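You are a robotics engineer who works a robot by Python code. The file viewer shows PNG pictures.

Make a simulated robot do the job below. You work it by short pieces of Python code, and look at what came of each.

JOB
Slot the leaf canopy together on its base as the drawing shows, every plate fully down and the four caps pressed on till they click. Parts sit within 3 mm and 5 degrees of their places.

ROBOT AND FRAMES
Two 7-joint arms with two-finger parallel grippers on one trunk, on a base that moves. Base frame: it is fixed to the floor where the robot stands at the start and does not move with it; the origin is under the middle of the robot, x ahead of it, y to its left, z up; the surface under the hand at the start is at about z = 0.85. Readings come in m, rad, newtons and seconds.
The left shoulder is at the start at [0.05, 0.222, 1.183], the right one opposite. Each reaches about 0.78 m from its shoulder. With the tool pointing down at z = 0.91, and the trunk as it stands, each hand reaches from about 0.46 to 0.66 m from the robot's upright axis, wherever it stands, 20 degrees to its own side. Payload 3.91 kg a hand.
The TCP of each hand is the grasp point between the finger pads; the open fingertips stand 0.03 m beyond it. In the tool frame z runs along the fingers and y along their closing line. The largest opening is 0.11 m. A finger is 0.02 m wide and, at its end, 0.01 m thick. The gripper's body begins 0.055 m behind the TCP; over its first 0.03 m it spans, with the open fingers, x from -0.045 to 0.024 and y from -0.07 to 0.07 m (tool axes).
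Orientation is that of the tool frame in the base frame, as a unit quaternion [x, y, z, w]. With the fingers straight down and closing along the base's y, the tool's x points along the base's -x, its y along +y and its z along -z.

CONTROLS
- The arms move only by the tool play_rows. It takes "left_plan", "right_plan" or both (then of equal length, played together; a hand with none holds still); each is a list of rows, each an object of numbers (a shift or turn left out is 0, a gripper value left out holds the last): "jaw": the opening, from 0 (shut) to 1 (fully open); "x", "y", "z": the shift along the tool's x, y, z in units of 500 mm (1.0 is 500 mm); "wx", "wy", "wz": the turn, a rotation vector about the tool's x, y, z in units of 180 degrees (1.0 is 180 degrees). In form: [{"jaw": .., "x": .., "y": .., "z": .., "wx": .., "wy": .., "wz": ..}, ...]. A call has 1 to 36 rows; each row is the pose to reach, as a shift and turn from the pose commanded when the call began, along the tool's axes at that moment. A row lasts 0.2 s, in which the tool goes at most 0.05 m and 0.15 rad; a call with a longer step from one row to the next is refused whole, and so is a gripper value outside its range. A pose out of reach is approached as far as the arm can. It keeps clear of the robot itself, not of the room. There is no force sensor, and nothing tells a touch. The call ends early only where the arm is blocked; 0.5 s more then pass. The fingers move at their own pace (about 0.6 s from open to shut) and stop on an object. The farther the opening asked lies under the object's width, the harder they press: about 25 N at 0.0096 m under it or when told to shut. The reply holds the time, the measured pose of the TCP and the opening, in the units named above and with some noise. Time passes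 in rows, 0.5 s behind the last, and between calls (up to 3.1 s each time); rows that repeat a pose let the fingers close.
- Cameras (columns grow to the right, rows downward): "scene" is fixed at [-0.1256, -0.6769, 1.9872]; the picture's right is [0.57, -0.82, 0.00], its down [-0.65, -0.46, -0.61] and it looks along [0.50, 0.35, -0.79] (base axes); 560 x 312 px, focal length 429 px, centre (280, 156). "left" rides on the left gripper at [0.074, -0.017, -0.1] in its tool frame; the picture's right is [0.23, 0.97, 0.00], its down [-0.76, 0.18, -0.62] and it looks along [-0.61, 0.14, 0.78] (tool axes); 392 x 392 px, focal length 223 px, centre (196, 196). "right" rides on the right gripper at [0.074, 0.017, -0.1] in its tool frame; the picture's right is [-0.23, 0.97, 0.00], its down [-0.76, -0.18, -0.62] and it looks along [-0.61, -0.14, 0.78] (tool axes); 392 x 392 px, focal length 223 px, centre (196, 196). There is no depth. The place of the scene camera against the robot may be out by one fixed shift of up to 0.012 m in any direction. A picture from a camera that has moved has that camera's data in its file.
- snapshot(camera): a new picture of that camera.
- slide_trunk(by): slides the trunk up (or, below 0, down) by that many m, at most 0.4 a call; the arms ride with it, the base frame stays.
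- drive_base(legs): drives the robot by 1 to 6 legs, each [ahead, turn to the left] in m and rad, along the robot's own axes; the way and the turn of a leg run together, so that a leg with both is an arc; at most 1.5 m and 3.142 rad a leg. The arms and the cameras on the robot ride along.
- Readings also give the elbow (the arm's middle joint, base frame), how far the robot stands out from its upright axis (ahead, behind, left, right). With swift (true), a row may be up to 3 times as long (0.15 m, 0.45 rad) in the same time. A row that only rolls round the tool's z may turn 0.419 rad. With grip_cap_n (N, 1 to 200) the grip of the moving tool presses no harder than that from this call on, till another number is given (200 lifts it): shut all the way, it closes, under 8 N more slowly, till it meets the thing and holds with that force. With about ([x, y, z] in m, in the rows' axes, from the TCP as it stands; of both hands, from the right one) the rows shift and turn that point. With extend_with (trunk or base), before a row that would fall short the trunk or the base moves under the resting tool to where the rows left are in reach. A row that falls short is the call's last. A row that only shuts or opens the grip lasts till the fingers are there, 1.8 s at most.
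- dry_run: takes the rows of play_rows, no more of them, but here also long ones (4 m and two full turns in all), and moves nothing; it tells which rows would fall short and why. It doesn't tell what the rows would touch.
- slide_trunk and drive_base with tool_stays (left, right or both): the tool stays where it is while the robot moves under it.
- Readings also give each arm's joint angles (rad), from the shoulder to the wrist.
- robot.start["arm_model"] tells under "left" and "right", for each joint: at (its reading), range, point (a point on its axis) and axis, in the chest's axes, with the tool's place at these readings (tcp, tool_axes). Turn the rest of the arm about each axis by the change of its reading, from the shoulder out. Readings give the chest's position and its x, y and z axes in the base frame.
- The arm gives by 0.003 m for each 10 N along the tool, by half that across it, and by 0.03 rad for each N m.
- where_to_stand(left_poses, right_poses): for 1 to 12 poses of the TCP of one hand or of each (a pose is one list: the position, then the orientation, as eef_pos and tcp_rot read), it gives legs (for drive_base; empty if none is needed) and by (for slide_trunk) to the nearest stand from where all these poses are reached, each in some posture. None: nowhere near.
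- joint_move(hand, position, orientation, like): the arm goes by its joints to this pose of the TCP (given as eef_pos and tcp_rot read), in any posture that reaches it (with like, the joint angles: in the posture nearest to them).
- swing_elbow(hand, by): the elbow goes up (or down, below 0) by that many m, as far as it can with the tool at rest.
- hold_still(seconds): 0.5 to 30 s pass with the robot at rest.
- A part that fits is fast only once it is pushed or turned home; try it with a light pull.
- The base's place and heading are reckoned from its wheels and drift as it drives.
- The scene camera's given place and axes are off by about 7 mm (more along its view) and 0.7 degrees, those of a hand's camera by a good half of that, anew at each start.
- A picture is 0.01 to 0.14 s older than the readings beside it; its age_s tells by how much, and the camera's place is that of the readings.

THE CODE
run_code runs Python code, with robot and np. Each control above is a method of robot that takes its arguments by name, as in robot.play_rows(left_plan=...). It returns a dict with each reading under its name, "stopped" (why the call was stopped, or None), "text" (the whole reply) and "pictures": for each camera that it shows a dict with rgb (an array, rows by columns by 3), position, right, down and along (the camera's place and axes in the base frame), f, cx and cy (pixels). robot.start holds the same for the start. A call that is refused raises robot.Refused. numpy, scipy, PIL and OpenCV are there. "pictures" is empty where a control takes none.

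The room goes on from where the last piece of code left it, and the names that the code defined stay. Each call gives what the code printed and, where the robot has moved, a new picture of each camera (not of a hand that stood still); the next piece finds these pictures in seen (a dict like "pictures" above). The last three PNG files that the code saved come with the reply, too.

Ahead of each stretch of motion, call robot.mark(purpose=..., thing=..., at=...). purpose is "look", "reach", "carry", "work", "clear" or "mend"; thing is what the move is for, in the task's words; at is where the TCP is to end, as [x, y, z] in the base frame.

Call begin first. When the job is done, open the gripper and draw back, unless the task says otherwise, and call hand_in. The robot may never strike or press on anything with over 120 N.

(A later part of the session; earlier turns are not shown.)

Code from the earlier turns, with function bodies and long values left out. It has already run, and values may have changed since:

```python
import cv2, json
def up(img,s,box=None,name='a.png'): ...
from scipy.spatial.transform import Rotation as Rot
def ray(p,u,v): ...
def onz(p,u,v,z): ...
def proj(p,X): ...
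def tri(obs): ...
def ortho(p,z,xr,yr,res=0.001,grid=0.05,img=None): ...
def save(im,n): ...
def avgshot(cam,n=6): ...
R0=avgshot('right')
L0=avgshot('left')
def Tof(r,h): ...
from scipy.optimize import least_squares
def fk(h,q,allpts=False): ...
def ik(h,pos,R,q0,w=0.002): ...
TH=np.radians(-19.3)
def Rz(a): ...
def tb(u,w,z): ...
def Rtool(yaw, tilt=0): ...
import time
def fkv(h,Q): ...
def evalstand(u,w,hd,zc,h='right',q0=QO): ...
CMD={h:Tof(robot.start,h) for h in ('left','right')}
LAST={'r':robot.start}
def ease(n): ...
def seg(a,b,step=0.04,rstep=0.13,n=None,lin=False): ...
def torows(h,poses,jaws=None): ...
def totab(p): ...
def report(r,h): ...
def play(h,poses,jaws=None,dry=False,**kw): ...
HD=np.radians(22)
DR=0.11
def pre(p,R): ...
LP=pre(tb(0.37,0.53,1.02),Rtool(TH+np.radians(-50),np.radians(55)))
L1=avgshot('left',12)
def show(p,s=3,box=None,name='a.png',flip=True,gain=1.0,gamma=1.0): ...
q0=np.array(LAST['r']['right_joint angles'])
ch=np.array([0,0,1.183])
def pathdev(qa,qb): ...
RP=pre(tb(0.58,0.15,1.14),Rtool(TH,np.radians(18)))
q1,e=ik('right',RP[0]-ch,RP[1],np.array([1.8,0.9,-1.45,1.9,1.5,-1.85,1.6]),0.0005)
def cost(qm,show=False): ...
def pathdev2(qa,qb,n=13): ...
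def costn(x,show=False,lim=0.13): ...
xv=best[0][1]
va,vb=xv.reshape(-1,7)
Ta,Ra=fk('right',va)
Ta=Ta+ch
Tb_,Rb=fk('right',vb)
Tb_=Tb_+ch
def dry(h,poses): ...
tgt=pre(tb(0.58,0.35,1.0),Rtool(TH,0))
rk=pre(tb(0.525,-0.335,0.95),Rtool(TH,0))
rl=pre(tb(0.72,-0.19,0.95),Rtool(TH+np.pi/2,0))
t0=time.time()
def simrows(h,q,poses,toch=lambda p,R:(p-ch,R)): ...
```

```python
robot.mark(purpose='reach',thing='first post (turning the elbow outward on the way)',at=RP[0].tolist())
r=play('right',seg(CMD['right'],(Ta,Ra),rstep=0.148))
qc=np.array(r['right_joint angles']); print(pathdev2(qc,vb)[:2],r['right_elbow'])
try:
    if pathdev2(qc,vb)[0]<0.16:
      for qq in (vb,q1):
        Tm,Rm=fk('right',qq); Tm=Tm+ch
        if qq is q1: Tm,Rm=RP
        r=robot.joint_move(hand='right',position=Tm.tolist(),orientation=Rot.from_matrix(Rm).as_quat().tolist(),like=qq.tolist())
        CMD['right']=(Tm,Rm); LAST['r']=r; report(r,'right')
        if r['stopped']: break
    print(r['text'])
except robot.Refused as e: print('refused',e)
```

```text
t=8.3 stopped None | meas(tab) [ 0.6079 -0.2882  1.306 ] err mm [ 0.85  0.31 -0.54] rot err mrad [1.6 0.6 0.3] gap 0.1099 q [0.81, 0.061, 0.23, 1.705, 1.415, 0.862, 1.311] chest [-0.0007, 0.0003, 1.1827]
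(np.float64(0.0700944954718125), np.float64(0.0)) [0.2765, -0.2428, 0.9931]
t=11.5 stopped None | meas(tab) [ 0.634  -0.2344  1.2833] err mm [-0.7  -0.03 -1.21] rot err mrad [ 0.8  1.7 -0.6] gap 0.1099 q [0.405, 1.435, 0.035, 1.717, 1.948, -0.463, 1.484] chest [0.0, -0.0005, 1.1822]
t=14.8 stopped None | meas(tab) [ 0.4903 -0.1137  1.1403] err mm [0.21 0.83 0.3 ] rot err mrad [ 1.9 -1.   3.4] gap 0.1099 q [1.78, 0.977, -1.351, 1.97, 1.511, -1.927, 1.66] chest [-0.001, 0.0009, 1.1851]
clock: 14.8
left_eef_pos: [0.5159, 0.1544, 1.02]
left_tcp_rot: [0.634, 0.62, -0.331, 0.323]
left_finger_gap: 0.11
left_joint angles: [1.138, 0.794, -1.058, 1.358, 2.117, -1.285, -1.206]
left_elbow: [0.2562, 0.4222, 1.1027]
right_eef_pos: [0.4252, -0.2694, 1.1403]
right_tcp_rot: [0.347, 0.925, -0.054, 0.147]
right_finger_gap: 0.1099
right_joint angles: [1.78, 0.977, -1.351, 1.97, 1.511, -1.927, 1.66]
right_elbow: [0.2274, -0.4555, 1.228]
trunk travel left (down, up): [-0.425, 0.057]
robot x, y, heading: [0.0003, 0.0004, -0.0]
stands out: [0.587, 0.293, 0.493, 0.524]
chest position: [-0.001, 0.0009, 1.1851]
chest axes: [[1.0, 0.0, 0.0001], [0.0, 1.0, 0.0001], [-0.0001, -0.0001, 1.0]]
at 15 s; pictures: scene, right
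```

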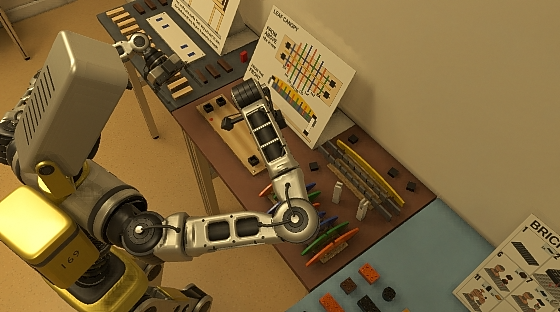

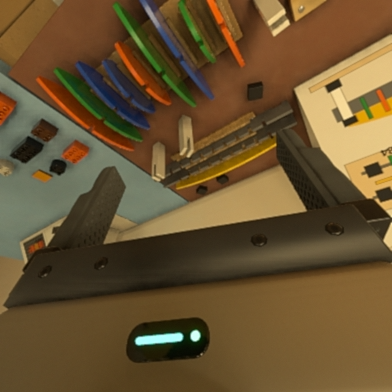

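```python
SH={}
def shot(name,cam='right',n=6):
    p=avgshot(cam,n); p['r']=LAST['r']; p['cam']=cam; p['name']=name
    if cam!='scene':
        p['cmd']=CMD[cam]; t,R=Tof(p['r'],cam)
        p['mount']=R.T@(p['position']-t)
    SH[name]=p; return p
R0['r']=robot.start;L0['r']=robot.start
for n_,p_,c_ in (('R0',R0,'right'),('L0',L0,'left'),('L1',L1,'left')): p_['cam']=c_;p_['name']=n_;SH[n_]=p_
shot('R1');shot('S2','scene',10); print(SH['R1']['mount'])
robot.mark(purpose='reach',thing='stand from which the base and all parts are in reach',at=tb(0.58,0.15,1.14).tolist())
r=robot.drive_base(legs=[[0,float(HD)],[DR,0]]); LAST['r']=r
print(r['text'])
```

```text
[ 0.0735  0.0167 -0.1005]
clock: 17.4
left_eef_pos: [0.5221, 0.3795, 1.0184]
left_tcp_rot: [0.501, 0.731, -0.262, 0.381]
left_finger_gap: 0.11
left_joint angles: [1.138, 0.792, -1.058, 1.354, 2.117, -1.286, -1.208]
left_elbow: [0.1781, 0.5285, 1.1026]
right_eef_pos: [0.5969, -0.0486, 1.1394]
right_tcp_rot: [0.163, 0.974, -0.026, 0.154]
right_finger_gap: 0.1099
right_joint angles: [1.78, 0.977, -1.349, 1.97, 1.513, -1.929, 1.66]
right_elbow: [0.4882, -0.2976, 1.2257]
trunk travel left (down, up): [-0.427, 0.056]
robot x, y, heading: [0.1016, 0.0382, 0.383]
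stands out: [0.588, 0.293, 0.492, 0.524]
chest position: [0.1029, 0.043, 1.1842]
chest axes: [[0.9257, 0.3783, -0.0006], [-0.3783, 0.9257, 0.0], [0.0005, 0.0002, 1.0]]
at 17 s; pictures: scene, right, left
```

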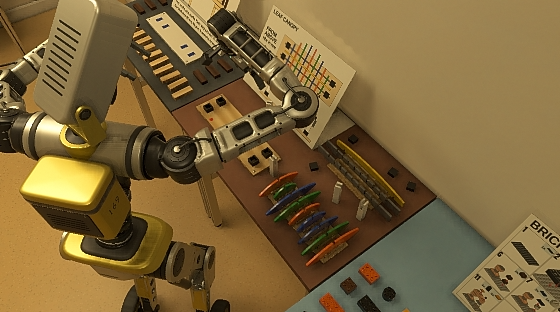

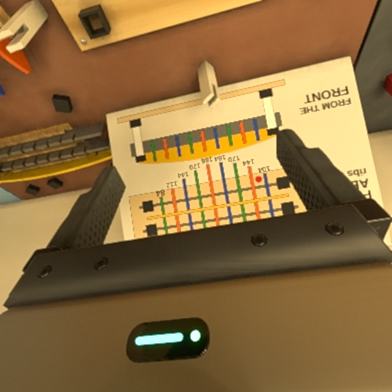

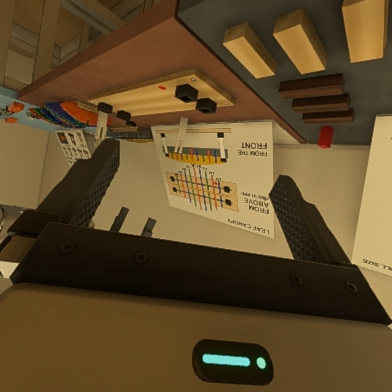

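```python
hd=np.arctan2(0.3783,0.9257); O1=np.array([0.1029,0.0425,0])
CMD['right']=(Rz(hd)@RP[0]+O1,Rz(hd)@RP[1]); CMD['left']=(Rz(hd)@LP[0]+O1,Rz(hd)@LP[1])
report(r,'right');report(r,'left')
shot('R2',n=12);shot('L2','left',12);shot('S3','scene',10); print(SH['R2']['mount'],SH['L2']['mount'])
show(SH['R2'],6,(110,50,330,240),'a.png')
show(SH['L2'],5,(20,40,290,240),'b.png',gain=1.3)
show(SH['S3'],5,(185,80,445,290),'c.png',flip=False,gain=1.3)
```

```text
t=17.4 stopped None | meas(tab) [0.5794 0.1514 1.1394] err mm [-0.7  -2.08 -0.6 ] rot err mrad [-0.4  0.5  1.2] gap 0.1099 q [1.78, 0.977, -1.349, 1.97, 1.513, -1.929, 1.66] chest [0.1029, 0.043, 1.1842]
t=17.4 stopped None | meas(tab) [0.3673 0.5307 1.0184] err mm [-1.28 -1.93 -1.6 ] rot err mrad [-2.3 -0.2  3.2] gap 0.11 q [1.138, 0.792, -1.058, 1.354, 2.117, -1.286, -1.208] chest [0.1029, 0.043, 1.1842]
[ 0.0732  0.0185 -0.0995] [ 0.0717 -0.0161 -0.0995]
at 17 s; pictures: a.png, b.png, c.png
```

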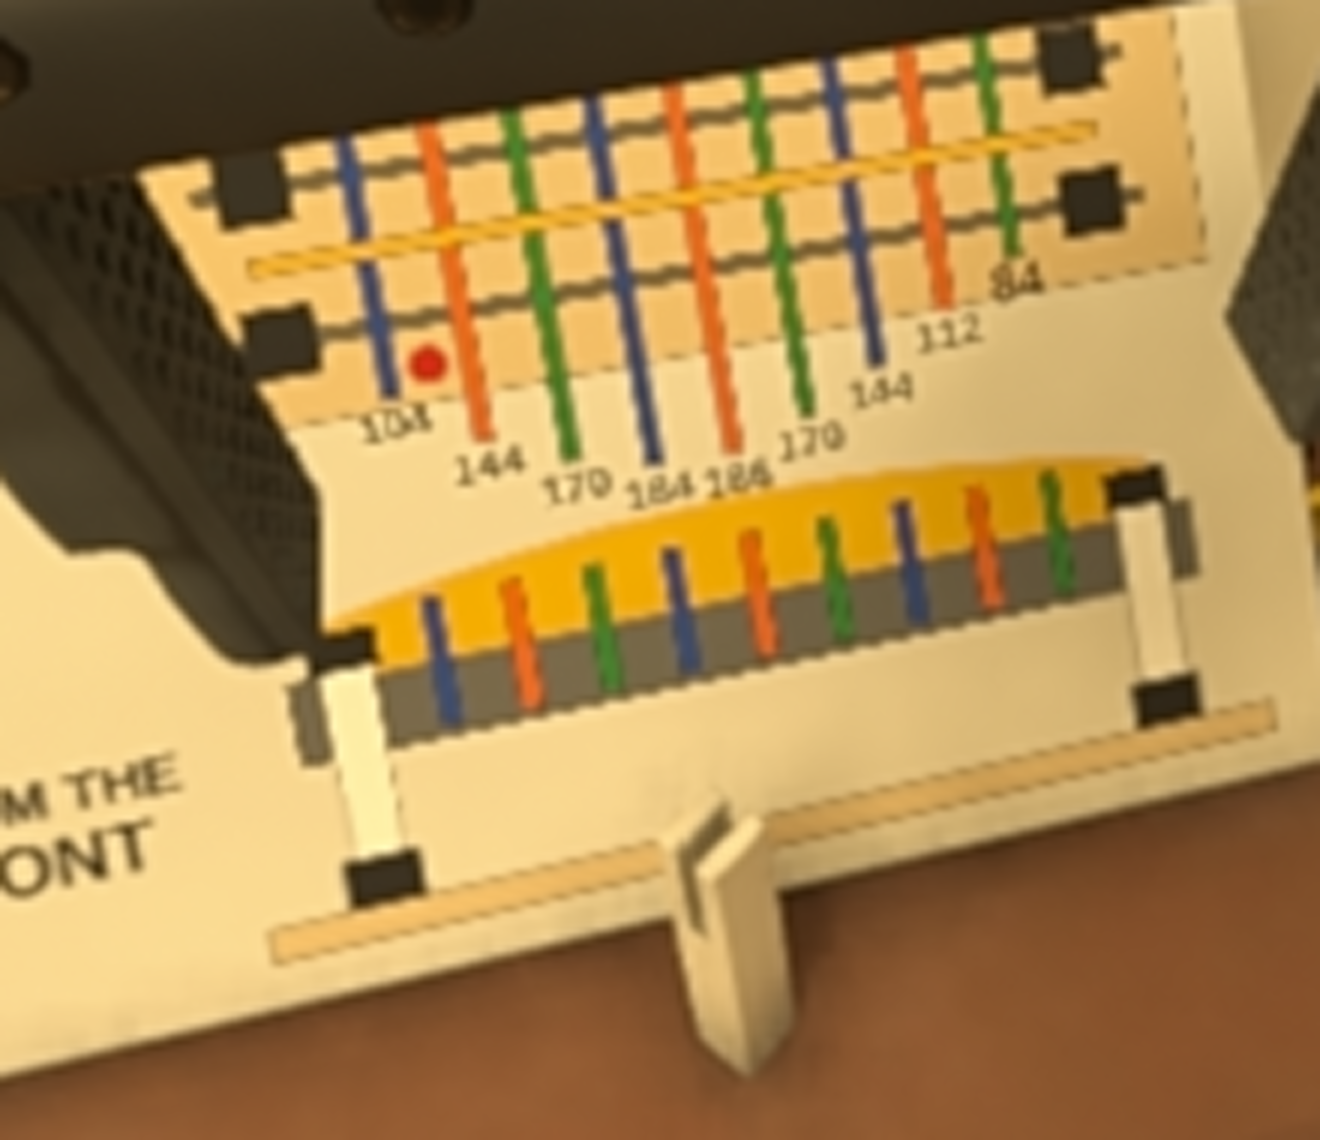

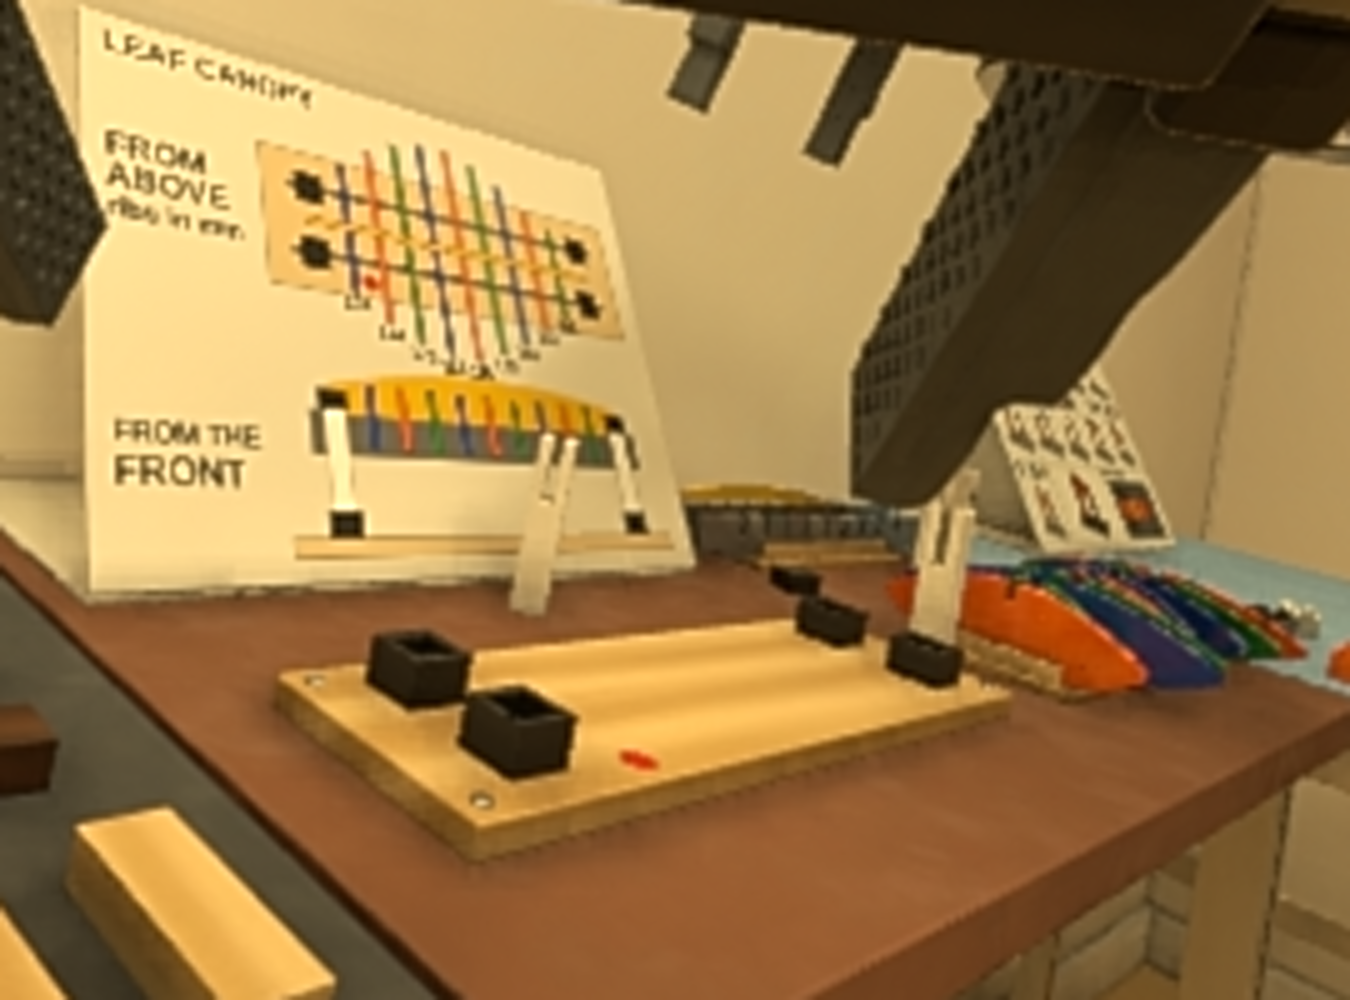

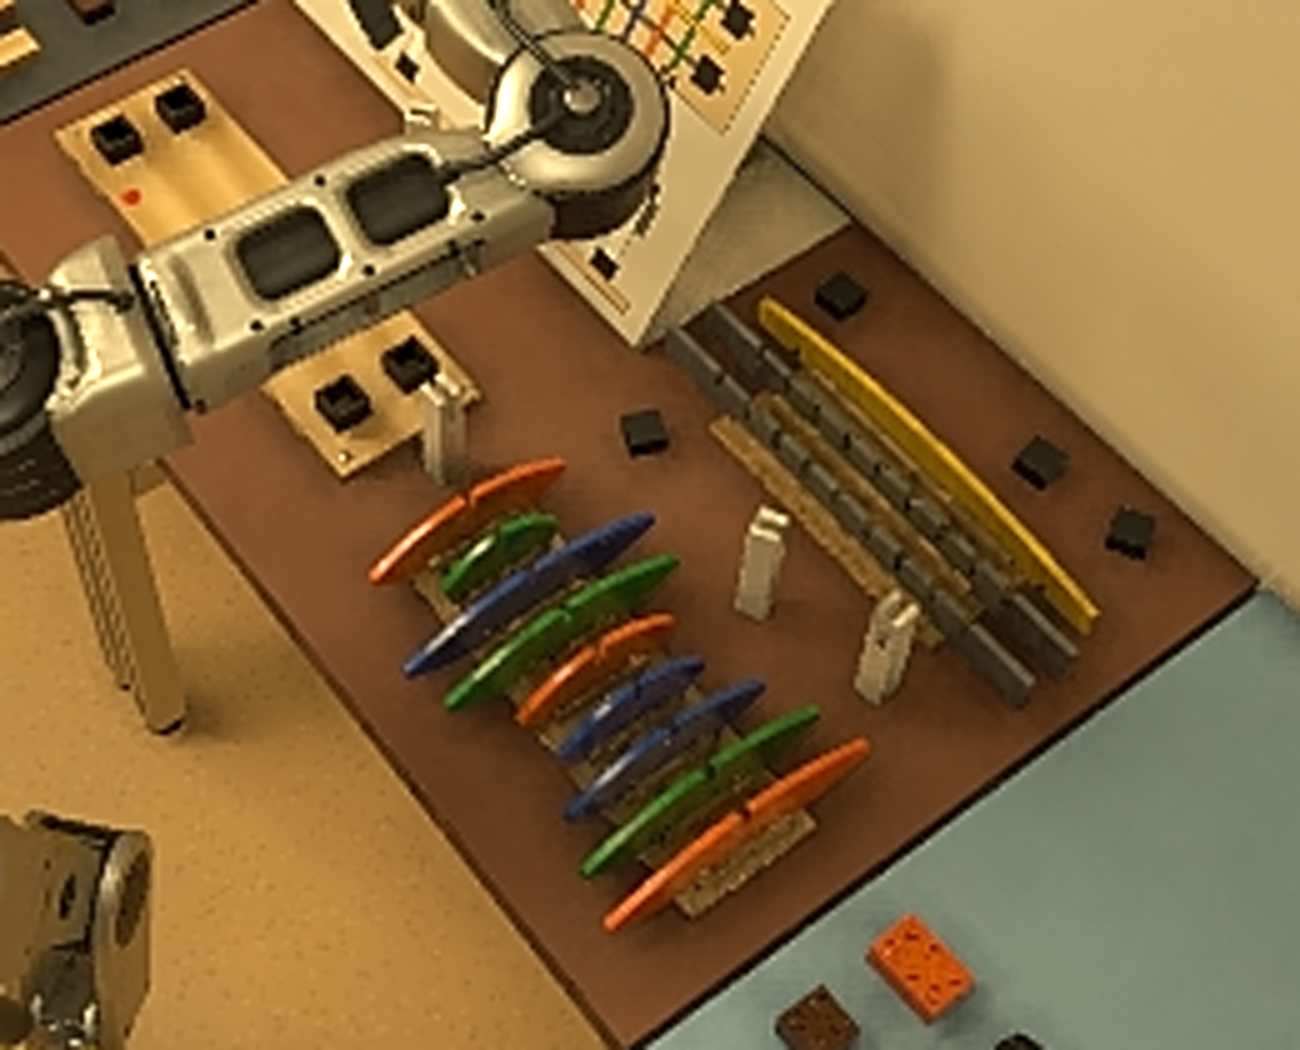

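```python
def zoom(p,box,s=8,gain=1.0,gamma=1.0,segs=None,pts=None,tick=10,flip=False):
    img=p.get('fl',p['rgb']).astype(np.float32); x0,y0,x1,y1=[int(b) for b in box]
    H_,W_=img.shape[:2]
    M=np.float32([[1/s,0,x0+0.5/s-0.5],[0,1/s,y0+0.5/s-0.5]])
    im=cv2.warpAffine(img,M,((x1-x0)*s,(y1-y0)*s),flags=cv2.INTER_CUBIC|cv2.WARP_INVERSE_MAP)
    im=np.clip(255*(np.clip(im*gain,0,255)/255)**gamma,0,255).astype(np.uint8)
    def c(uv): return (int(round(((uv[0]-x0)*s-0.5)*16)),int(round(((uv[1]-y0)*s-0.5)*16)))
    if segs is not None:
        for a,b in segs: cv2.line(im,c(a),c(b),(0,255,255),1,cv2.LINE_AA,4)
    if pts is not None:
        for a in pts: cv2.circle(im,c(a),20,tuple(int(k) for k in a[2:5]) if len(a)>2 else (255,0,255),-1,cv2.LINE_AA,4)
    if flip: im=np.ascontiguousarray(im[::-1,::-1])
    if tick and not flip:
        for x in range((x0//tick+1)*tick,x1,tick):
            cv2.line(im,((x-x0)*s,0),((x-x0)*s,8),(255,255,255),1); cv2.putText(im,str(x),((x-x0)*s-12,20),0,0.38,(255,255,255),1)
        for y in range((y0//tick+1)*tick,y1,tick):
            cv2.line(im,(0,(y-y0)*s),(8,(y-y0)*s),(255,255,255),1); cv2.putText(im,str(y),(10,(y-y0)*s+4),0,0.38,(255,255,255),1)
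    return im
def tile(ims,cols=None):
    cols=cols or len(ims); h=max(i.shape[0] for i in ims); w=max(i.shape[1] for i in ims)
    rows=[]
    for k in range(0,len(ims),cols):
        rr=ims[k:k+cols]; h=max(i.shape[0] for i in rr)
        rows.append(np.hstack([np.pad(i,((0,h-i.shape[0]),(0,4),(0,0))) for i in rr]))
    W=max(r.shape[1] for r in rows)
    return np.vstack([np.pad(r,((0,4),(0,W-r.shape[1]),(0,0))) for r in rows])
save(tile([zoom(SH['R2'],(60,0,130,60),10,gamma=0.6),zoom(SH['R2'],(185,52,235,112),10)]),'a.png')
save(zoom(SH['L0'],(110,100,300,240),7,gamma=0.6),'b.png')
save(zoom(SH['L2'],(80,60,245,135),9,gamma=0.6),'c.png')
```

```text
at 17 s; pictures: a.png, b.png, c.png
```

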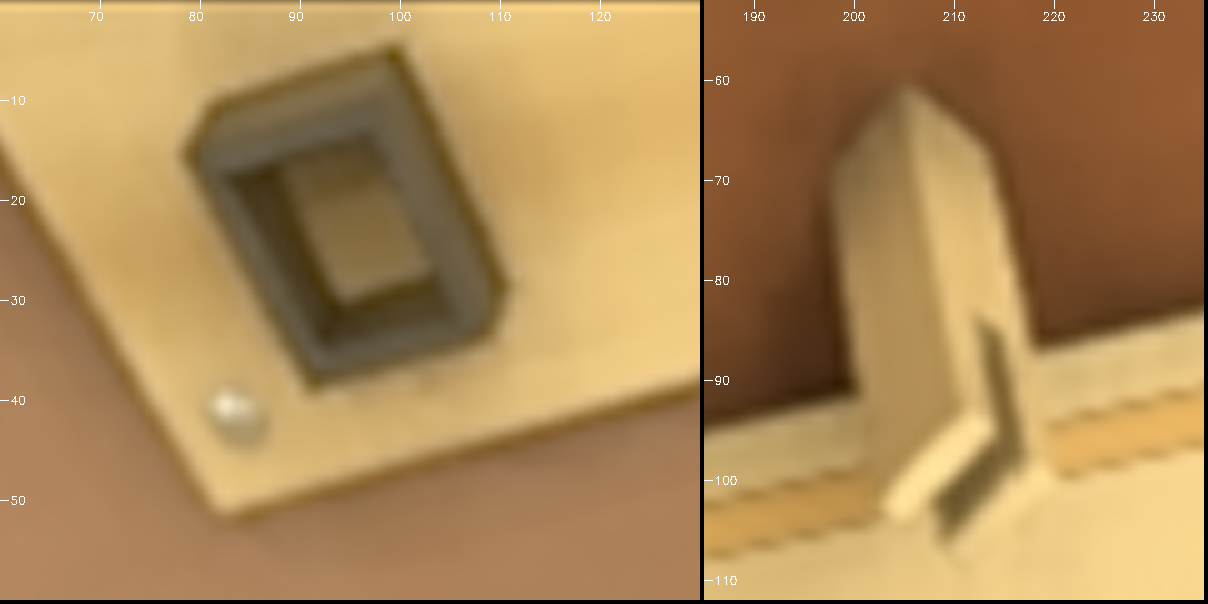

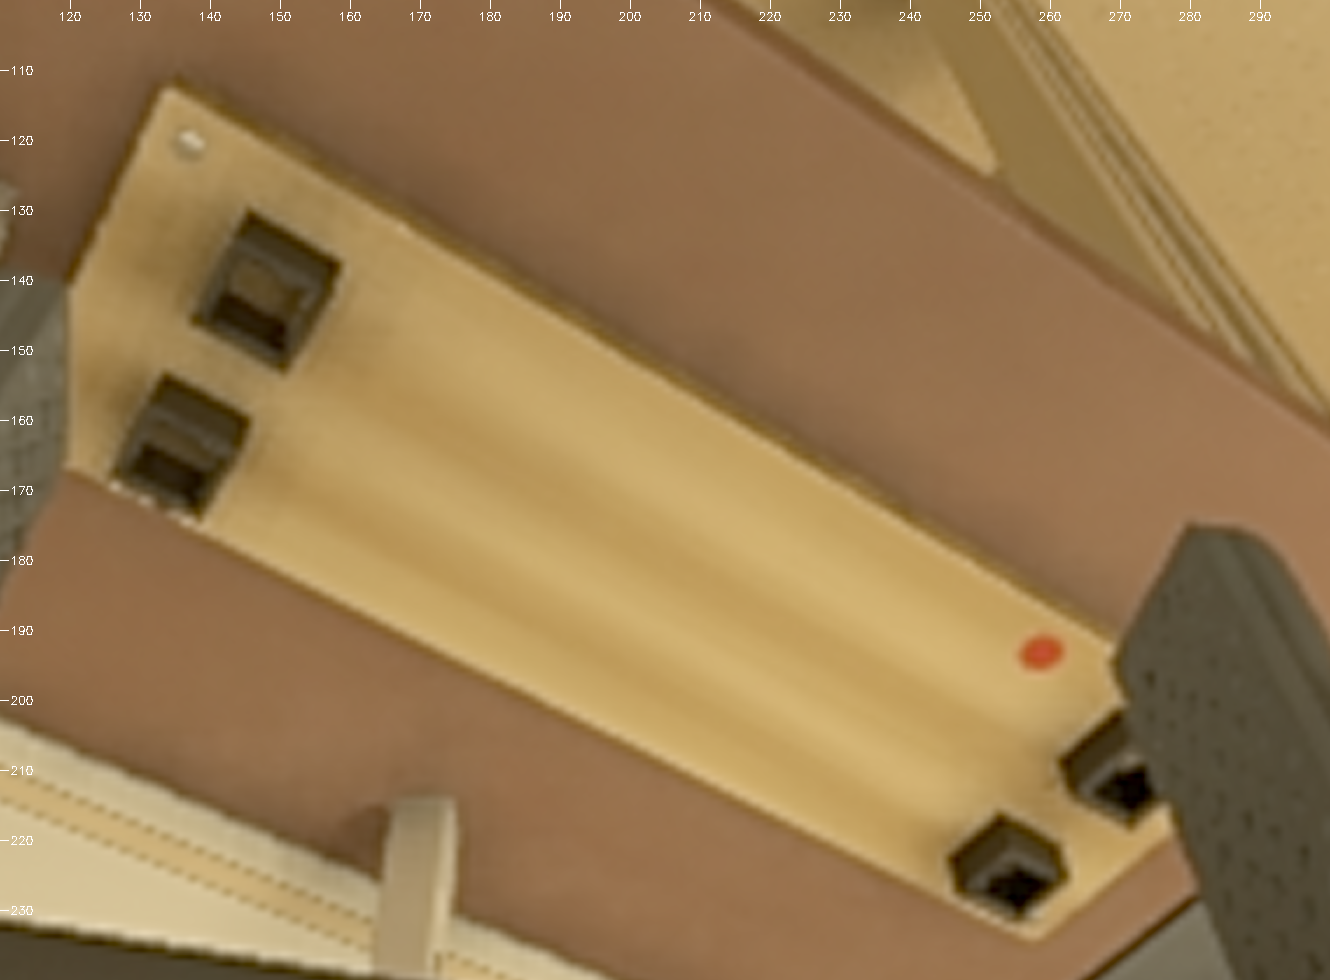

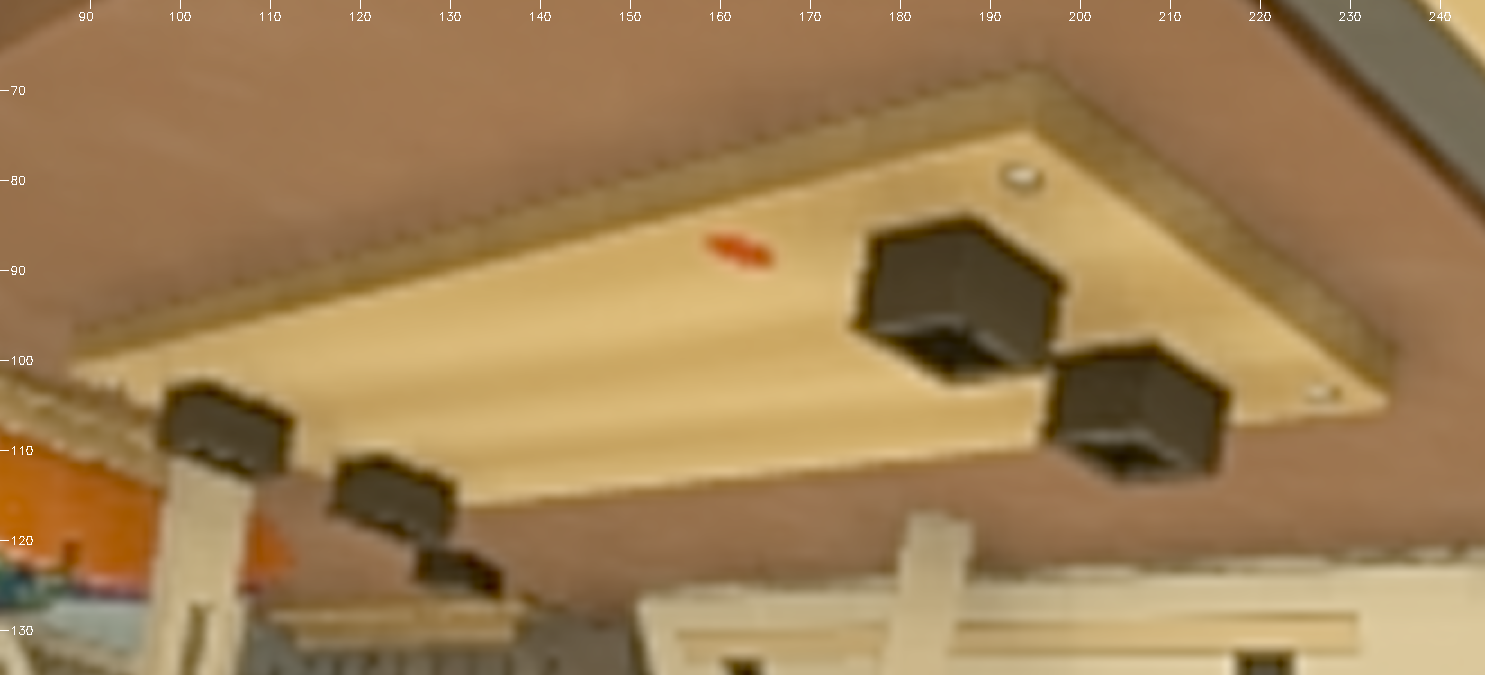

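```python
def tritab(obs):
    X,res=tri([(SH[n],u,v) for n,u,v in obs]); return totab(X),np.round(res,1).tolist()
print('NR',tritab([('L0',133.7,112.3),('L2',88,101),('L1',167,97)]))
print('FL',tritab([('L0',257.5,234.3),('L2',234.3,105)]))
print('dot',tritab([('L0',258.7,193.2),('L2',162.2,87.8),('L1',292.4,7.6)]))
for n,u,v,z in [('L2',194,74.3,0.86),('L2',194.5,67,0.85),('R2',82.3,51.8,0.86),('L0',133.7,112.3,0.86),('L0',257.5,234.3,0.86),('R2',205.3,60.3,0.85),('R2',197.8,68.5,0.85),('R2',213.3,67,0.85),
   ('R2',91.2,38.8,0.875),('R2',78.3,15.3,0.875),('R2',108.8,33.3,0.875),('R2',100,4.5,0.86),('R2',81.5,10.3,0.86),('R2',110.8,28.3,0.86)]:
    print(n,u,v,totab(onz(SH[n],u,v,z)))
save(zoom(SH['R1'],(30,0,330,210),5,gamma=0.7),'a.png')
save(zoom(SH['L1'],(130,0,392,175),5,gamma=0.7),'b.png')
```

```text
NR (array([0.4874, 0.0165, 0.8664]), [[-0.8, 2.1], [-0.8, 0.5], [-0.6, -2.1]])
FL (array([0.5954, 0.3762, 0.8662]), [[0.0, 0.9], [-0.5, -1.1]])
dot (array([0.5008, 0.2913, 0.8686]), [[-0.6, 1.1], [-1.1, 0.5], [0.8, -4.7]])
L2 194 74.3 [0.4999 0.3665 0.86  ]
L2 194.5 67 [0.4987 0.366  0.85  ]
R2 82.3 51.8 [0.5931 0.0072 0.86  ]
L0 133.7 112.3 [0.4863 0.0159 0.86  ]
L0 257.5 234.3 [0.5977 0.3801 0.86  ]
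R2 205.3 60.3 [0.6513 0.1731 0.85  ]
R2 197.8 68.5 [0.6604 0.1594 0.85  ]
R2 213.3 67 [0.6642 0.1836 0.85  ]
R2 91.2 38.8 [0.5775 0.0343 0.875 ]
R2 78.3 15.3 [0.5522 0.034  0.875 ]
R2 108.8 33.3 [0.5773 0.059  0.875 ]
R2 100 4.5 [0.5521 0.0596 0.86  ]
R2 81.5 10.3 [0.552  0.0348 0.86  ]
R2 110.8 28.3 [0.5773 0.0595 0.86  ]
at 17 s; pictures: a.png, b.png
```

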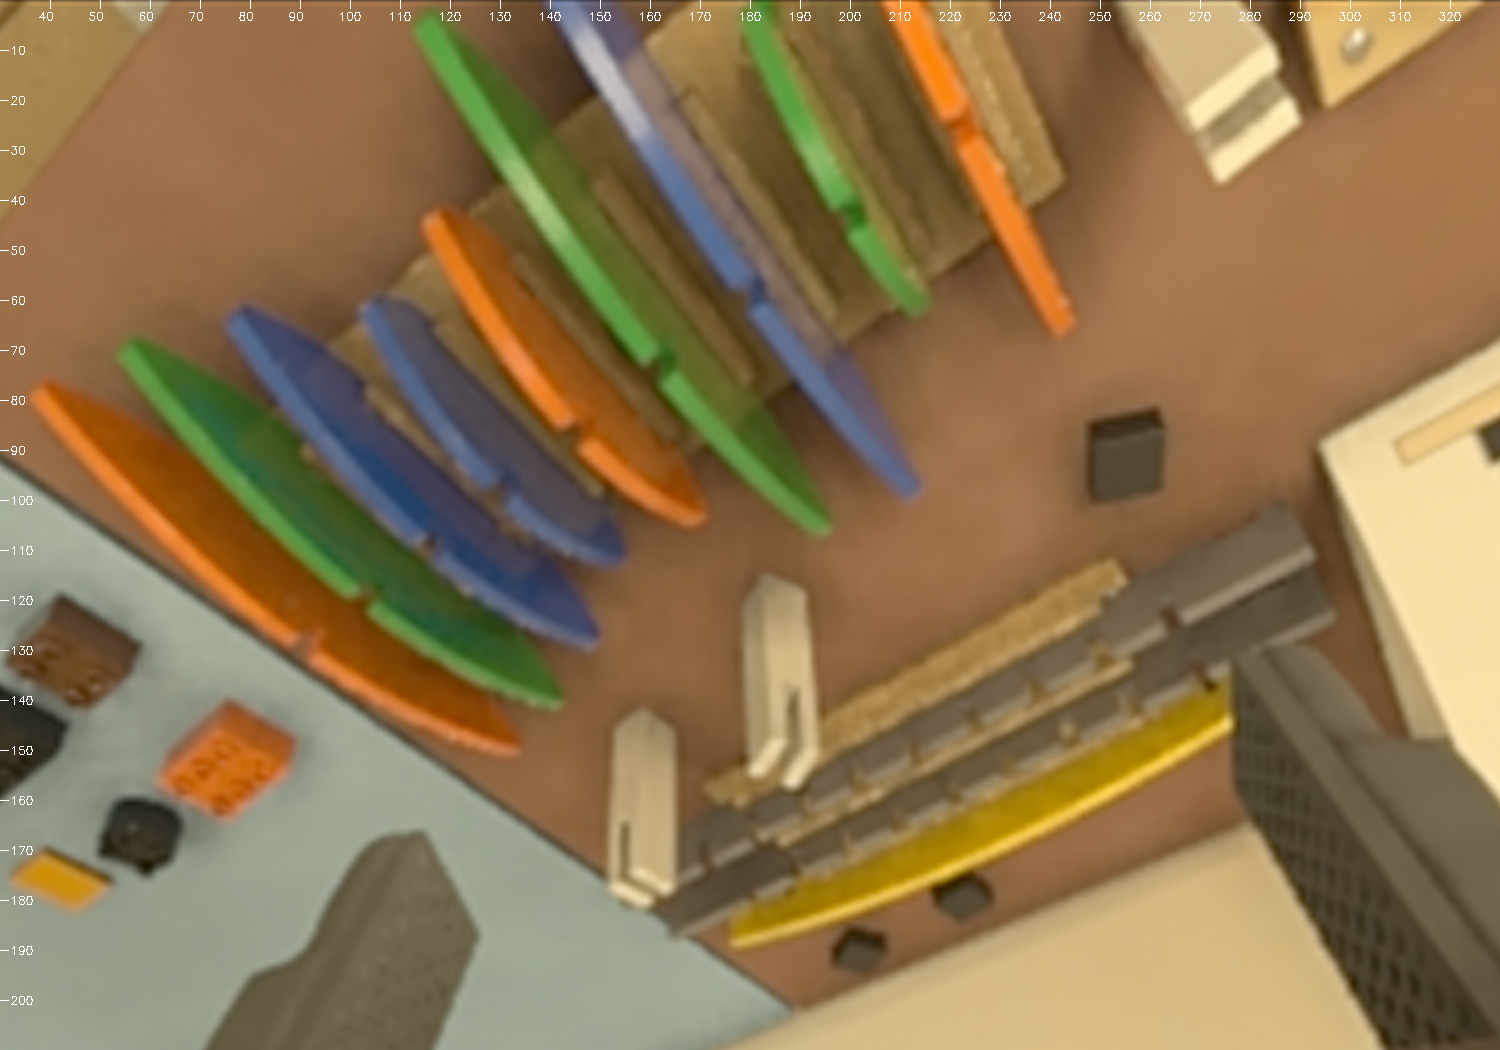

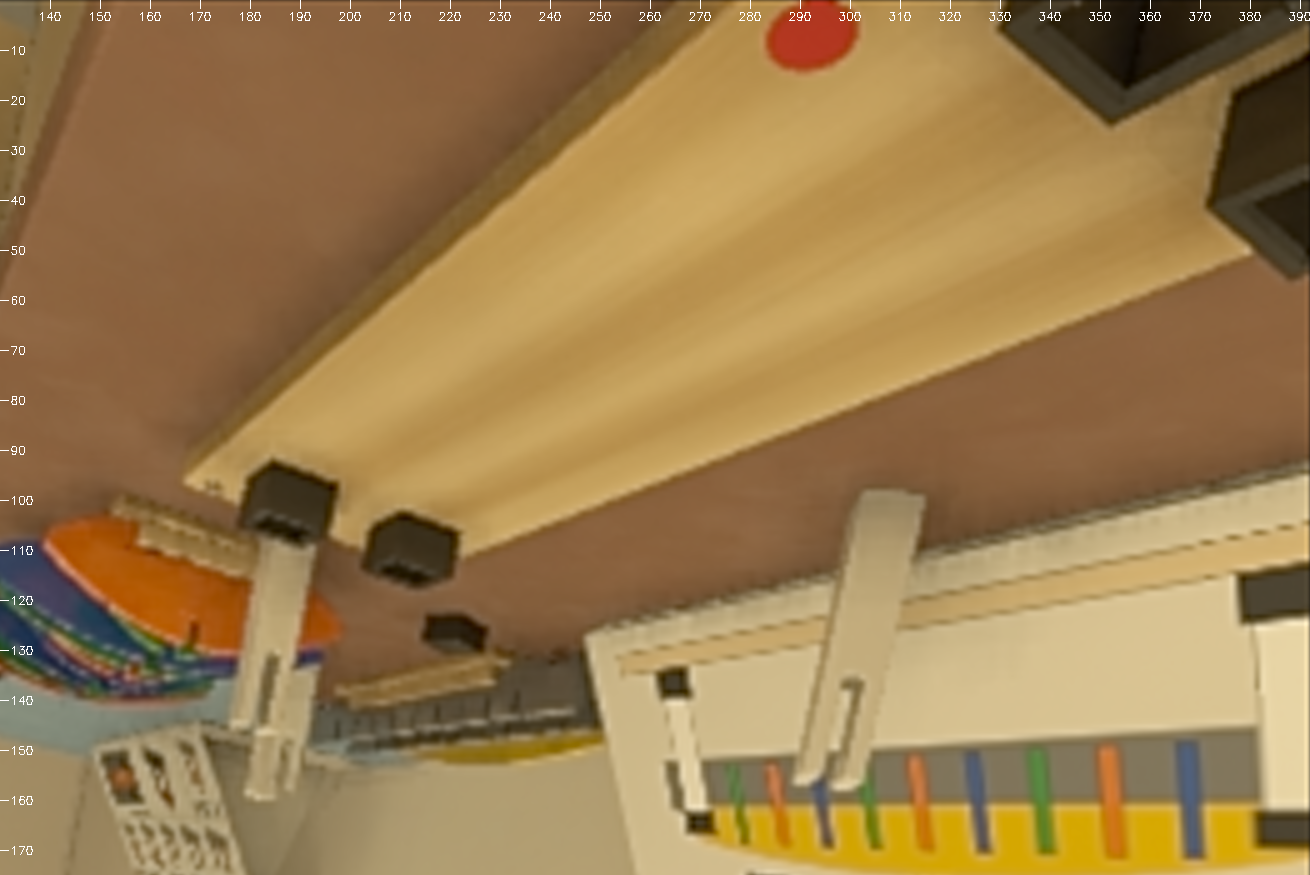

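```python
from scipy.spatial import ConvexHull, cKDTree
from scipy.ndimage import map_coordinates, gaussian_filter
PV={}; PR={}   # values, priors (mean,sigma)
def par(n,v,s=None):
    PV[n]=float(v); PR[n]=(float(v),s if s is not None else 1.0)
for c in ('left','right','scene'):
    for k in 'xyz': par(c+'.p'+k,0,0.004 if c!='scene' else 0.012); par(c+'.r'+k,0,0.008 if c!='scene' else 0.013)
    par(c+'.f',0,0.001)
JP,JR=0.0007,0.0012
def rv2m(v):
    return cv2.Rodrigues(np.array(v,float))[0]
RT=Rz(-TH)
def campose(n,V=None):
    V=V or PV; p=SH[n]; c=p['cam']
    if 'Rg' not in p:
        M=np.stack([p['right'],p['down'],p['along']],1); U_,_,Vt=np.linalg.svd(M); p['Rg']=RT@(U_@Vt); p['Pg']=RT@p['position']
    g=lambda k:V.get(n+'.'+k,0.0)
    R=rv2m([g('rx'),g('ry'),g('rz')])@p['Rg']@rv2m([V[c+'.rx'],V[c+'.ry'],V[c+'.rz']])
    P=p['Pg']+p['Rg']@np.array([V[c+'.px'],V[c+'.py'],V[c+'.pz']])+np.array([g('px'),g('py'),g('pz')])
    return P,R,p['f']*(1+V[c+'.f']),np.array([p['cx'],p['cy']])
def jit(n,jp=None,jr=None):
    for k in 'xyz': par(n+'.p'+k,0,jp or JP); par(n+'.r'+k,0,jr or JR)
    return [n+'.'+a+k for a in 'pr' for k in 'xyz']
def pj(cam,X):
    P,R,f,c=cam; d=(np.asarray(X)-P)@R
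    return c+f*d[...,:2]/d[...,2:3]
def bp(n,u,v,z=None,plane=None):
    P,R,f,c=campose(n); d=R@np.array([(u-c[0])/f,(v-c[1])/f,1.0])
    if z is not None: return P+d*(z-P[2])/d[2]
    if plane is not None: o,nn=plane; return P+d*((np.array(o)-P)@nn)/(d@nn)
    return P,d/np.linalg.norm(d)
def tri2(obs):
    A=np.zeros((3,3));b=np.zeros(3)
    for n,u,v in obs:
        o,d=bp(n,u,v);M=np.eye(3)-np.outer(d,d);A+=M;b+=M@o
    X=np.linalg.solve(A,b); return X,[np.round(pj(campose(n),X)-[u,v],1).tolist() for n,u,v in obs]
def boxv(x0,x1,y0,y1,z0,z1): return np.array([[x,y,z] for z in (z0,z1) for x,y in ((x0,y0),(x1,y0),(x1,y1),(x0,y1))],float)
def loop(P): P=np.asarray(P,float); return np.stack([P,np.roll(P,-1,0)],1)
def rect(a,b,z): return np.array([[-a,-b,z],[a,-b,z],[a,b,z],[-a,b,z]],float)
def boxe(v): return np.concatenate([loop(v[:4]),loop(v[4:]),np.stack([v[:4],v[4:]],1)])
def place(m,R,t): return m[0]@R.T+t,[s@R.T+t for s in m[1]]
OBJ={}
def hullplanes(v):
    e=ConvexHull(v).equations; return np.unique(np.round(e,6),axis=0)
def occl(P,X,solids,eps=0.00025):
    D=X-P; occ=np.zeros(len(X),bool)
    for e in solids:
        n=e[:,:3]; num=-(n@P+e[:,3]+eps); den=D@n.T
        with np.errstate(divide='ignore',invalid='ignore'): t=num/den
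        t0=np.where(den<0,t,-np.inf).max(1); t1=np.where(den>0,t,np.inf).min(1)
        occ|=(t0<t1)&(t0<1)&(t1>0)
    return occ
MOUNT={'right':(np.array([0.0735,0.0172,-0.1003]),np.array([[-0.2285,0.9735,0.0],[-0.7607,-0.1785,-0.6241],[-0.6076,-0.1426,0.7814]]).T),
       'left':(np.array([0.0735,-0.0172,-0.1003]),np.array([[0.2285,0.9735,0.0],[-0.7607,0.1785,-0.6241],[-0.6076,0.1426,0.7814]]).T)}
def toolpose(n,V=None):
    V=V or PV; p=SH[n]; campose(n,V); mp,mR=MOUNT[p['cam']]; g=lambda k:V.get(n+'.'+k,0.0)
    R0_=p['Rg']@mR.T
    return p['Pg']-R0_@mp+np.array([g('px'),g('py'),g('pz')]),rv2m([g('rx'),g('ry'),g('rz')])@R0_
def gripsolids(t,R,gap,m=0.003):
    out=[]
    for s in (1,-1):
        for b in (boxv(-0.01-m,0.01+m,gap/2-m*0.6,gap/2+0.011+m,-0.06,0.03+m),boxv(-0.012-m,0.012+m,gap/2,gap/2+0.024+m,-0.06,0.008+m)):
            out.append((b*[1,s,1])@R.T+t)
    return out
def bodymask(c,uv):
    if c=='right': return (uv[:,1]>246-(uv[:,0]-60)*0.152)
    if c=='left': return (uv[:,1]>217+(uv[:,0]-50)*0.148)
    return np.zeros(len(uv),bool)
def samples(n,objs,others=(),spacing=1.5,sep=2.0):
    cam=campose(n); p=SH[n]; H_,W_=p['rgb'].shape[:2]
    sol=[];S=[]
    for o in list(objs)+list(others):
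        sg,so=OBJ[o](PV,n); sol+=so
        ok=(((sg-cam[0])@cam[1][:,2])>0.02).all(1)
        uv=pj(cam,sg); L=np.linalg.norm(uv[:,1]-uv[:,0],axis=1)
        for i in np.where(ok&(L>1.0)&(L<3000))[0]:
            k=max(1,int((L[i]-2)/spacing)); ts=(1+(np.arange(k)+0.5)*(L[i]-2)/k)/L[i] if L[i]>3.5 else np.array([0.5])
            d=(uv[i,1]-uv[i,0])/L[i]
            for t in ts: S.append((o,i,t,sg[i,0]+t*(sg[i,1]-sg[i,0]),d))
    if not S: return []
    if p['cam']!='scene': sol+=gripsolids(*toolpose(n),p['r'][p['cam']+'_finger_gap'],p.get('margin',0.003))
    X=np.array([s[3] for s in S]); uv=pj(cam,X); D=np.array([s[4] for s in S])
    vis=(uv[:,0]>3)&(uv[:,1]>3)&(uv[:,0]<W_-3)&(uv[:,1]<H_-3)&~bodymask(p['cam'],uv)
    for poly in p.get('mask',[]):
        vis&=np.array([cv2.pointPolygonTest(np.float32(poly),(float(a),float(b)),False)<0 for a,b in uv])
    idx=np.where(vis)[0]
    if len(idx)==0: return []
    idx=idx[~occl(cam[0],X[idx],[hullplanes(s) for s in sol])]
    if len(idx)==0: return []
    tr=cKDTree(uv[idx]); bad=np.zeros(len(idx),bool)
    for a,b in tr.query_pairs(sep+0.5):
        i,j=idx[a],idx[b]
        if S[i][:2]==S[j][:2]: continue
        dd=uv[i]-uv[j]; perp=abs(dd[0]*D[i][1]-dd[1]*D[i][0])
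        if abs(D[i]@D[j])>0.8 and 0.35<perp<sep: bad[a]=bad[b]=True
    return [(S[i][0],S[i][1],S[i][2],uv[i],D[i],bad[k]) for k,i in enumerate(idx)]
def measure(n,objs,others=(),r=2.5,thr=5.0,sep=2.0):
    S=[s for s in samples(n,objs,others,sep=sep) if s[0] in objs and not s[5]]
    if not S: return []
    img=SH[n].get('fl',SH[n]['rgb']).astype(np.float32)
    uv=np.array([s[3] for s in S]);D=np.array([s[4] for s in S]);N=np.stack([-D[:,1],D[:,0]],1)
    st=0.25; o=np.arange(-r-1,r+1+1e-6,st); prof=0
    for a in (-0.7,0,0.7):
        q=(uv[:,None]+o[None,:,None]*N[:,None]+a*D[:,None]-0.5).astype(np.float32)
        prof=prof+cv2.remap(img,q[...,0],q[...,1],cv2.INTER_CUBIC,borderMode=cv2.BORDER_REPLICATE)/3
    g=np.linalg.norm(prof[:,6:]-prof[:,:-6],axis=2)/1.5; oo=o[3:-3]
    out=[]
    for i,s in enumerate(S):
        gi=g[i]; pk=np.where((gi[1:-1]>=gi[:-2])&(gi[1:-1]>gi[2:]))[0]+1
        if len(pk)==0: continue
        k=pk[np.argmax(gi[pk]*np.exp(-0.5*(oo[pk]/(0.7*r))**2))]
        if gi[k]<thr: continue
        den=gi[k-1]-2*gi[k]+gi[k+1]; d=oo[k]+st*0.5*(gi[k-1]-gi[k+1])/den if den<0 else oo[k]
        out.append((s[0],s[1],s[2],uv[i]+d*N[i],N[i],min(1,gi[k]/25)))
    return out
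def fit(views,free,rs=(3,2,1.5),pts=(),sig=0.5,verbose=True,thr=5.0,sep=2.0):
    # views: {shot:(objs,others)}; pts: (shot,fn(V)->X,uv,sigma)
    free=list(dict.fromkeys(free))
    for r in rs:
        M=[]
        for n,(objs,oth) in views.items():
            m=measure(n,objs,oth,r,thr,sep) if r else []
            for o in objs:
                mm=[a for a in m if a[0]==o]
                if mm:
                    ii=np.array([a[1] for a in mm]); cnt=np.bincount(ii)[ii]
                    M.append((n,o,ii,np.array([a[2] for a in mm])[:,None],np.array([a[3] for a in mm]),np.array([a[4] for a in mm]),np.array([a[5] for a in mm]),1/np.sqrt(1+cnt/8.0)))
        mu=np.array([PR[k][0] for k in free]);sg=np.array([PR[k][1] for k in free]); sc=np.minimum(sg,0.002)
        def res(x,parts=False):
            V=dict(PV); V.update(zip(free,x*sc)); out=[]; cams={}; raw=[]
            for n,o,ii,t,q,N,w,w2 in M:
                if n not in cams: cams[n]=campose(n,V)
                s=OBJ[o](V,n)[0][ii]; e=((pj(cams[n],s[:,0]+t*(s[:,1]-s[:,0]))-q)*N).sum(1); raw.append(e)
                c=max(0.35,0.3*r); e=np.sign(e)*c*np.sqrt(np.log1p((e/c)**2))
                out.append(e*w*w2/sig)
            for n,fn,q,s_ in pts:
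                if n not in cams: cams[n]=campose(n,V)
                out.append((pj(cams[n],fn(V))-q)/s_)
            if parts: return raw
            return np.concatenate(out+[(x*sc-mu)/sg])
        s=least_squares(res,np.array([PV[k] for k in free])/sc,diff_step=None,max_nfev=12,x_scale='jac',jac=lambda x:numjac(res,x))
        PV.update(zip(free,s.x*sc))
    sd=np.sqrt(np.diag(np.linalg.inv(s.jac.T@s.jac)))*sc
    if verbose:
        print('; '.join('%s/%s n=%d med=%.2f'%(m[0],m[1],len(e),np.median(abs(e))) for m,e in zip(M,res(s.x,True))))
        print(', '.join('%s=%.2f(%.2f)'%(k,PV[k]*1000,d*1000) for k,d in zip(free,sd) if verbose>1 or k.split('.')[0] not in SH))
    return dict(zip(free,sd))
def numjac(f,x,h=0.005):
    f0=f(x); J=np.empty((len(f0),len(x)))
    for i in range(len(x)):
        y=x.copy();y[i]+=h;J[:,i]=(f(y)-f0)/h
    return J
def overlay(n,objs,box=None,s=6,gamma=0.7,gain=1.0,pad=10,meas=False,flip=False):
    S=samples(n,objs,spacing=1.0)
    if box is None:
        uv=np.array([a[3] for a in S]); H_,W_=SH[n]['rgb'].shape[:2]
        box=(max(0,uv[:,0].min()-pad),max(0,uv[:,1].min()-pad),min(W_,uv[:,0].max()+pad),min(H_,uv[:,1].max()+pad))
    sg=[(a[3]-0.22*a[4],a[3]+0.22*a[4]) for a in S]
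    return zoom(SH[n],box,s,gain,gamma,segs=sg,pts=[a[3] for a in measure(n,objs,r=1.5)] if meas else None,flip=flip)
# models (table frame)
par('zt',0.85,0.005)
par('b.u',0.5440,0.02);par('b.w',0.193,0.02);par('b.yaw',-0.03,0.1);par('b.a',0.052,0.01);par('b.b',0.18,0.01);par('b.h',0.01,0.003)
par('s.a',0.026,0.01);par('s.b',0.145,0.02);par('s.o',0.0125,0.003);par('s.ot',0.0127,0.003);par('s.i',0.0088,0.002);par('s.h',0.015,0.004)
def bframe(V): return rv2m([0,0,V['b.yaw']]),np.array([V['b.u'],V['b.w'],V['zt']+V['b.h']])
def board(V,n=None):
    v=boxv(-V['b.a'],V['b.a'],-V['b.b'],V['b.b'],-V['b.h'],0); return place((boxe(v),[v]),*bframe(V))
def sockets(V,n=None):
    E=[];So=[];o,ot,i,h=V['s.o'],V['s.ot'],V['s.i'],V['s.h']
    for a in (-1,1):
        for b in (-1,1):
            c=np.array([a*V['s.a'],b*V['s.b'],0]); v=np.concatenate([rect(o,o,0),rect(ot,ot,h)])+c
            E.append(boxe(v)); So.append(v)
    return place((np.concatenate(E),So),*bframe(V))
OBJ['board']=board;OBJ['sock']=sockets
par('p.a',0.008,0.002);par('p.b',0.008,0.002);par('p.h',0.08,0.01);par('p.s',0.0028,0.001);par('p.d',0.028,0.006);par('p.c',0.0015,0.001)
def postm(V):
    # slot runs along local y; local x across the slot; origin at the foot
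    a,b,h,s,d,c=[V['p.'+k] for k in 'abhsdc']
    prof=np.array([[-a,0],[a,0],[a,h],[s+c,h],[s,h-c*1.5],[s,h-d],[-s,h-d],[-s,h-c*1.5],[-s-c,h],[-a,h]])
    f=lambda y:np.stack([prof[:,0],np.full(len(prof),y),prof[:,1]],1)
    A,B=f(-b),f(b)
    E=np.concatenate([loop(A),loop(B),np.stack([A,B],1)[[0,1,2,3,5,6,8,9]]])
    pr=lambda sg:np.array([[sg*x,y,z] for y in (-b,b) for x,z in ((a,0),(a,h),(s+c,h),(s,h-1.5*c),(s,0))])
    return E,[boxv(-a,a,-b,b,0,h-d),pr(1),pr(-1)]
def addpost(k,u,w,yaw):
    par(k+'.u',u,0.02);par(k+'.w',w,0.02);par(k+'.yaw',yaw,0.5)
    OBJ[k]=lambda V,n=None:place(postm(V),rv2m([0,0,V[k+'.yaw']]),np.array([V[k+'.u'],V[k+'.w'],V['zt']]))
for n in ('R0','R1','R2','L0','L1','L2'): jit(n)
def bc(a,b,z=0): return lambda V:bframe(V)[0]@np.array([a*V['b.a'],b*V['b.b'],-z*V['b.h']])+bframe(V)[1]
def sc_(a,b,c,d,top): return lambda V:bframe(V)[0]@np.array([a*V['s.a']+c*V['s.o'],b*V['s.b']+d*V['s.o'],top*V['s.h']])+bframe(V)[1]
pts=[('L0',bc(-1,-1),[133.7,112.3],1),('L2',bc(-1,-1),[88,101],1),('L1',bc(-1,-1),[167,97],1),('L0',bc(1,1),[257.5,234.3],1),('L2',bc(1,1),[234.3,105],1),('L2',bc(-1,1),[194,74.3],1),('L2',bc(-1,1,1),[194.5,67],1),
('R2',bc(1,-1),[82.3,51.8],1),('R1',bc(1,-1),[295.5,21.5],1),('R0',bc(-1,-1),[1097/3,356/3],1),('R0',bc(1,-1),[1014/3,500/3],1),
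('R2',sc_(1,-1,1,-1,1),[91.2,38.8],1),('R2',sc_(1,-1,-1,1,0),[100,4.5],1),('L2',sc_(-1,1,-1,1,0),[187,83.7],1),('L2',sc_(1,1,-1,1,0),[208,97.8],1),('L0',sc_(-1,-1,-1,-1,0),[145.7,130],1),('L0',sc_(1,-1,-1,-1,0),[133.8,153.2],1),('L1',sc_(-1,1,1,-1,1),[352.5,25],1)]
CAMP=lambda c:[c+'.'+a+k for a in 'pr' for k in 'xyz']
JITP=lambda ns:[n+'.'+a+k for n in ns for a in 'pr' for k in 'xyz']
BP=['zt','b.u','b.w','b.yaw','b.a','b.b','b.h','s.a','s.b','s.o','s.h']
fit({},BP+CAMP('left')+CAMP('right'),rs=(0,),pts=[(a,b,np.array(c),d) for a,b,c,d in pts])
print([np.round(pj(campose(a),b(PV))-c,1).tolist() for a,b,c,d in pts])
```

```text
zt=851.67(2.40), b.u=539.48(1.39), b.w=189.02(1.92), b.yaw=-5.03(5.61), b.a=54.63(0.70), b.b=181.23(1.24), b.h=10.40(1.39), s.a=25.33(0.77), s.b=140.51(1.39), s.o=12.32(0.61), s.h=18.05(1.83), left.px=-5.34(2.41), left.py=-5.12(2.66), left.pz=-1.79(2.40), left.rx=-0.23(5.03), left.ry=-1.29(5.13), left.rz=-3.28(5.56), right.px=0.35(2.74), right.py=3.26(2.69), right.pz=-4.94(2.02), right.rx=-1.53(5.89), right.ry=4.57(4.58), right.rz=2.45(4.06)
[[-0.1, -0.1], [-0.2, 0.6], [0.3, -0.8], [-0.0, 0.7], [0.3, 0.2], [-0.4, 0.3], [0.5, 0.1], [-0.3, 0.1], [0.2, -0.1], [0.5, 0.5], [-0.0, -0.1], [-0.3, -0.1], [0.1, 0.1], [0.6, -0.3], [-0.2, -0.6], [-0.2, 0.3], [-0.2, 0.1], [-0.5, -0.2]]
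at 17 s; pictures: none, as the robot has not moved
```

```python
zt=PV['zt']
def initpost(k,n,cs,z):
    # cs: corners in order, first edge runs along the slot
    X=np.array([bp(n,u,v,z) for u,v in cs]); d=X[1]-X[0]; c=(X[0]+X[2])/2
    yaw=(np.arctan2(d[1],d[0])-np.pi/2+np.pi/2)%np.pi-np.pi/2
    print(k,c,np.degrees(yaw),np.linalg.norm(X[1]-X[0]),np.linalg.norm(X[2]-X[1])); addpost(k,c[0],c[1],yaw)
initpost('pA','R2',[(197.8,68.5),(205.3,60.3),(213.3,67)],zt)
print(tri2([('R2',213.5,94.5),('L1',289,156.5)]),tri2([('R2',220,100.5),('L1',301,157.5)]))
initpost('pB','R1',[(274,37),(290,24.5),(284,10)],zt+0.083)
initpost('pC','R1',[(178.5,120.5),(183,114.5),(191,117.5)],zt)
initpost('pD','R1',[(165,148),(159,141.5),(153,146)],zt)
PV['p.h']=0.083
save(tile([overlay('R2',['pA'],s=8),overlay('L1',['pA'],s=8),overlay('R1',['pB'],s=8),overlay('L1',['pB'],s=8)]),'a.png')
save(tile([overlay('R1',['pC','pD'],s=8),overlay('R0',['pC','pD'],s=8)]),'b.png')
```

```text
pA [0.6632 0.1739 0.8517] 33.55556228160238 0.01662538516100941 0.01687116981872103
(array([0.648 , 0.175 , 0.9458]), [[-1.9, -1.9], [1.9, 1.3]]) (array([0.6621, 0.1834, 0.9434]), [[-1.0, -0.9], [1.0, 0.7]])
pB [ 0.5454 -0.0222  0.9347] 4.264894722573223 0.018519547468673264 0.017089163710285047
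pC [ 0.6341 -0.2119  0.8517] 19.978987989077858 0.016226341196242985 0.01701055636307438
pD [ 0.6582 -0.3004  0.8517] 83.77833474903801 0.02240247199365329 0.01895691150540571
at 17 s; pictures: a.png, b.png
```

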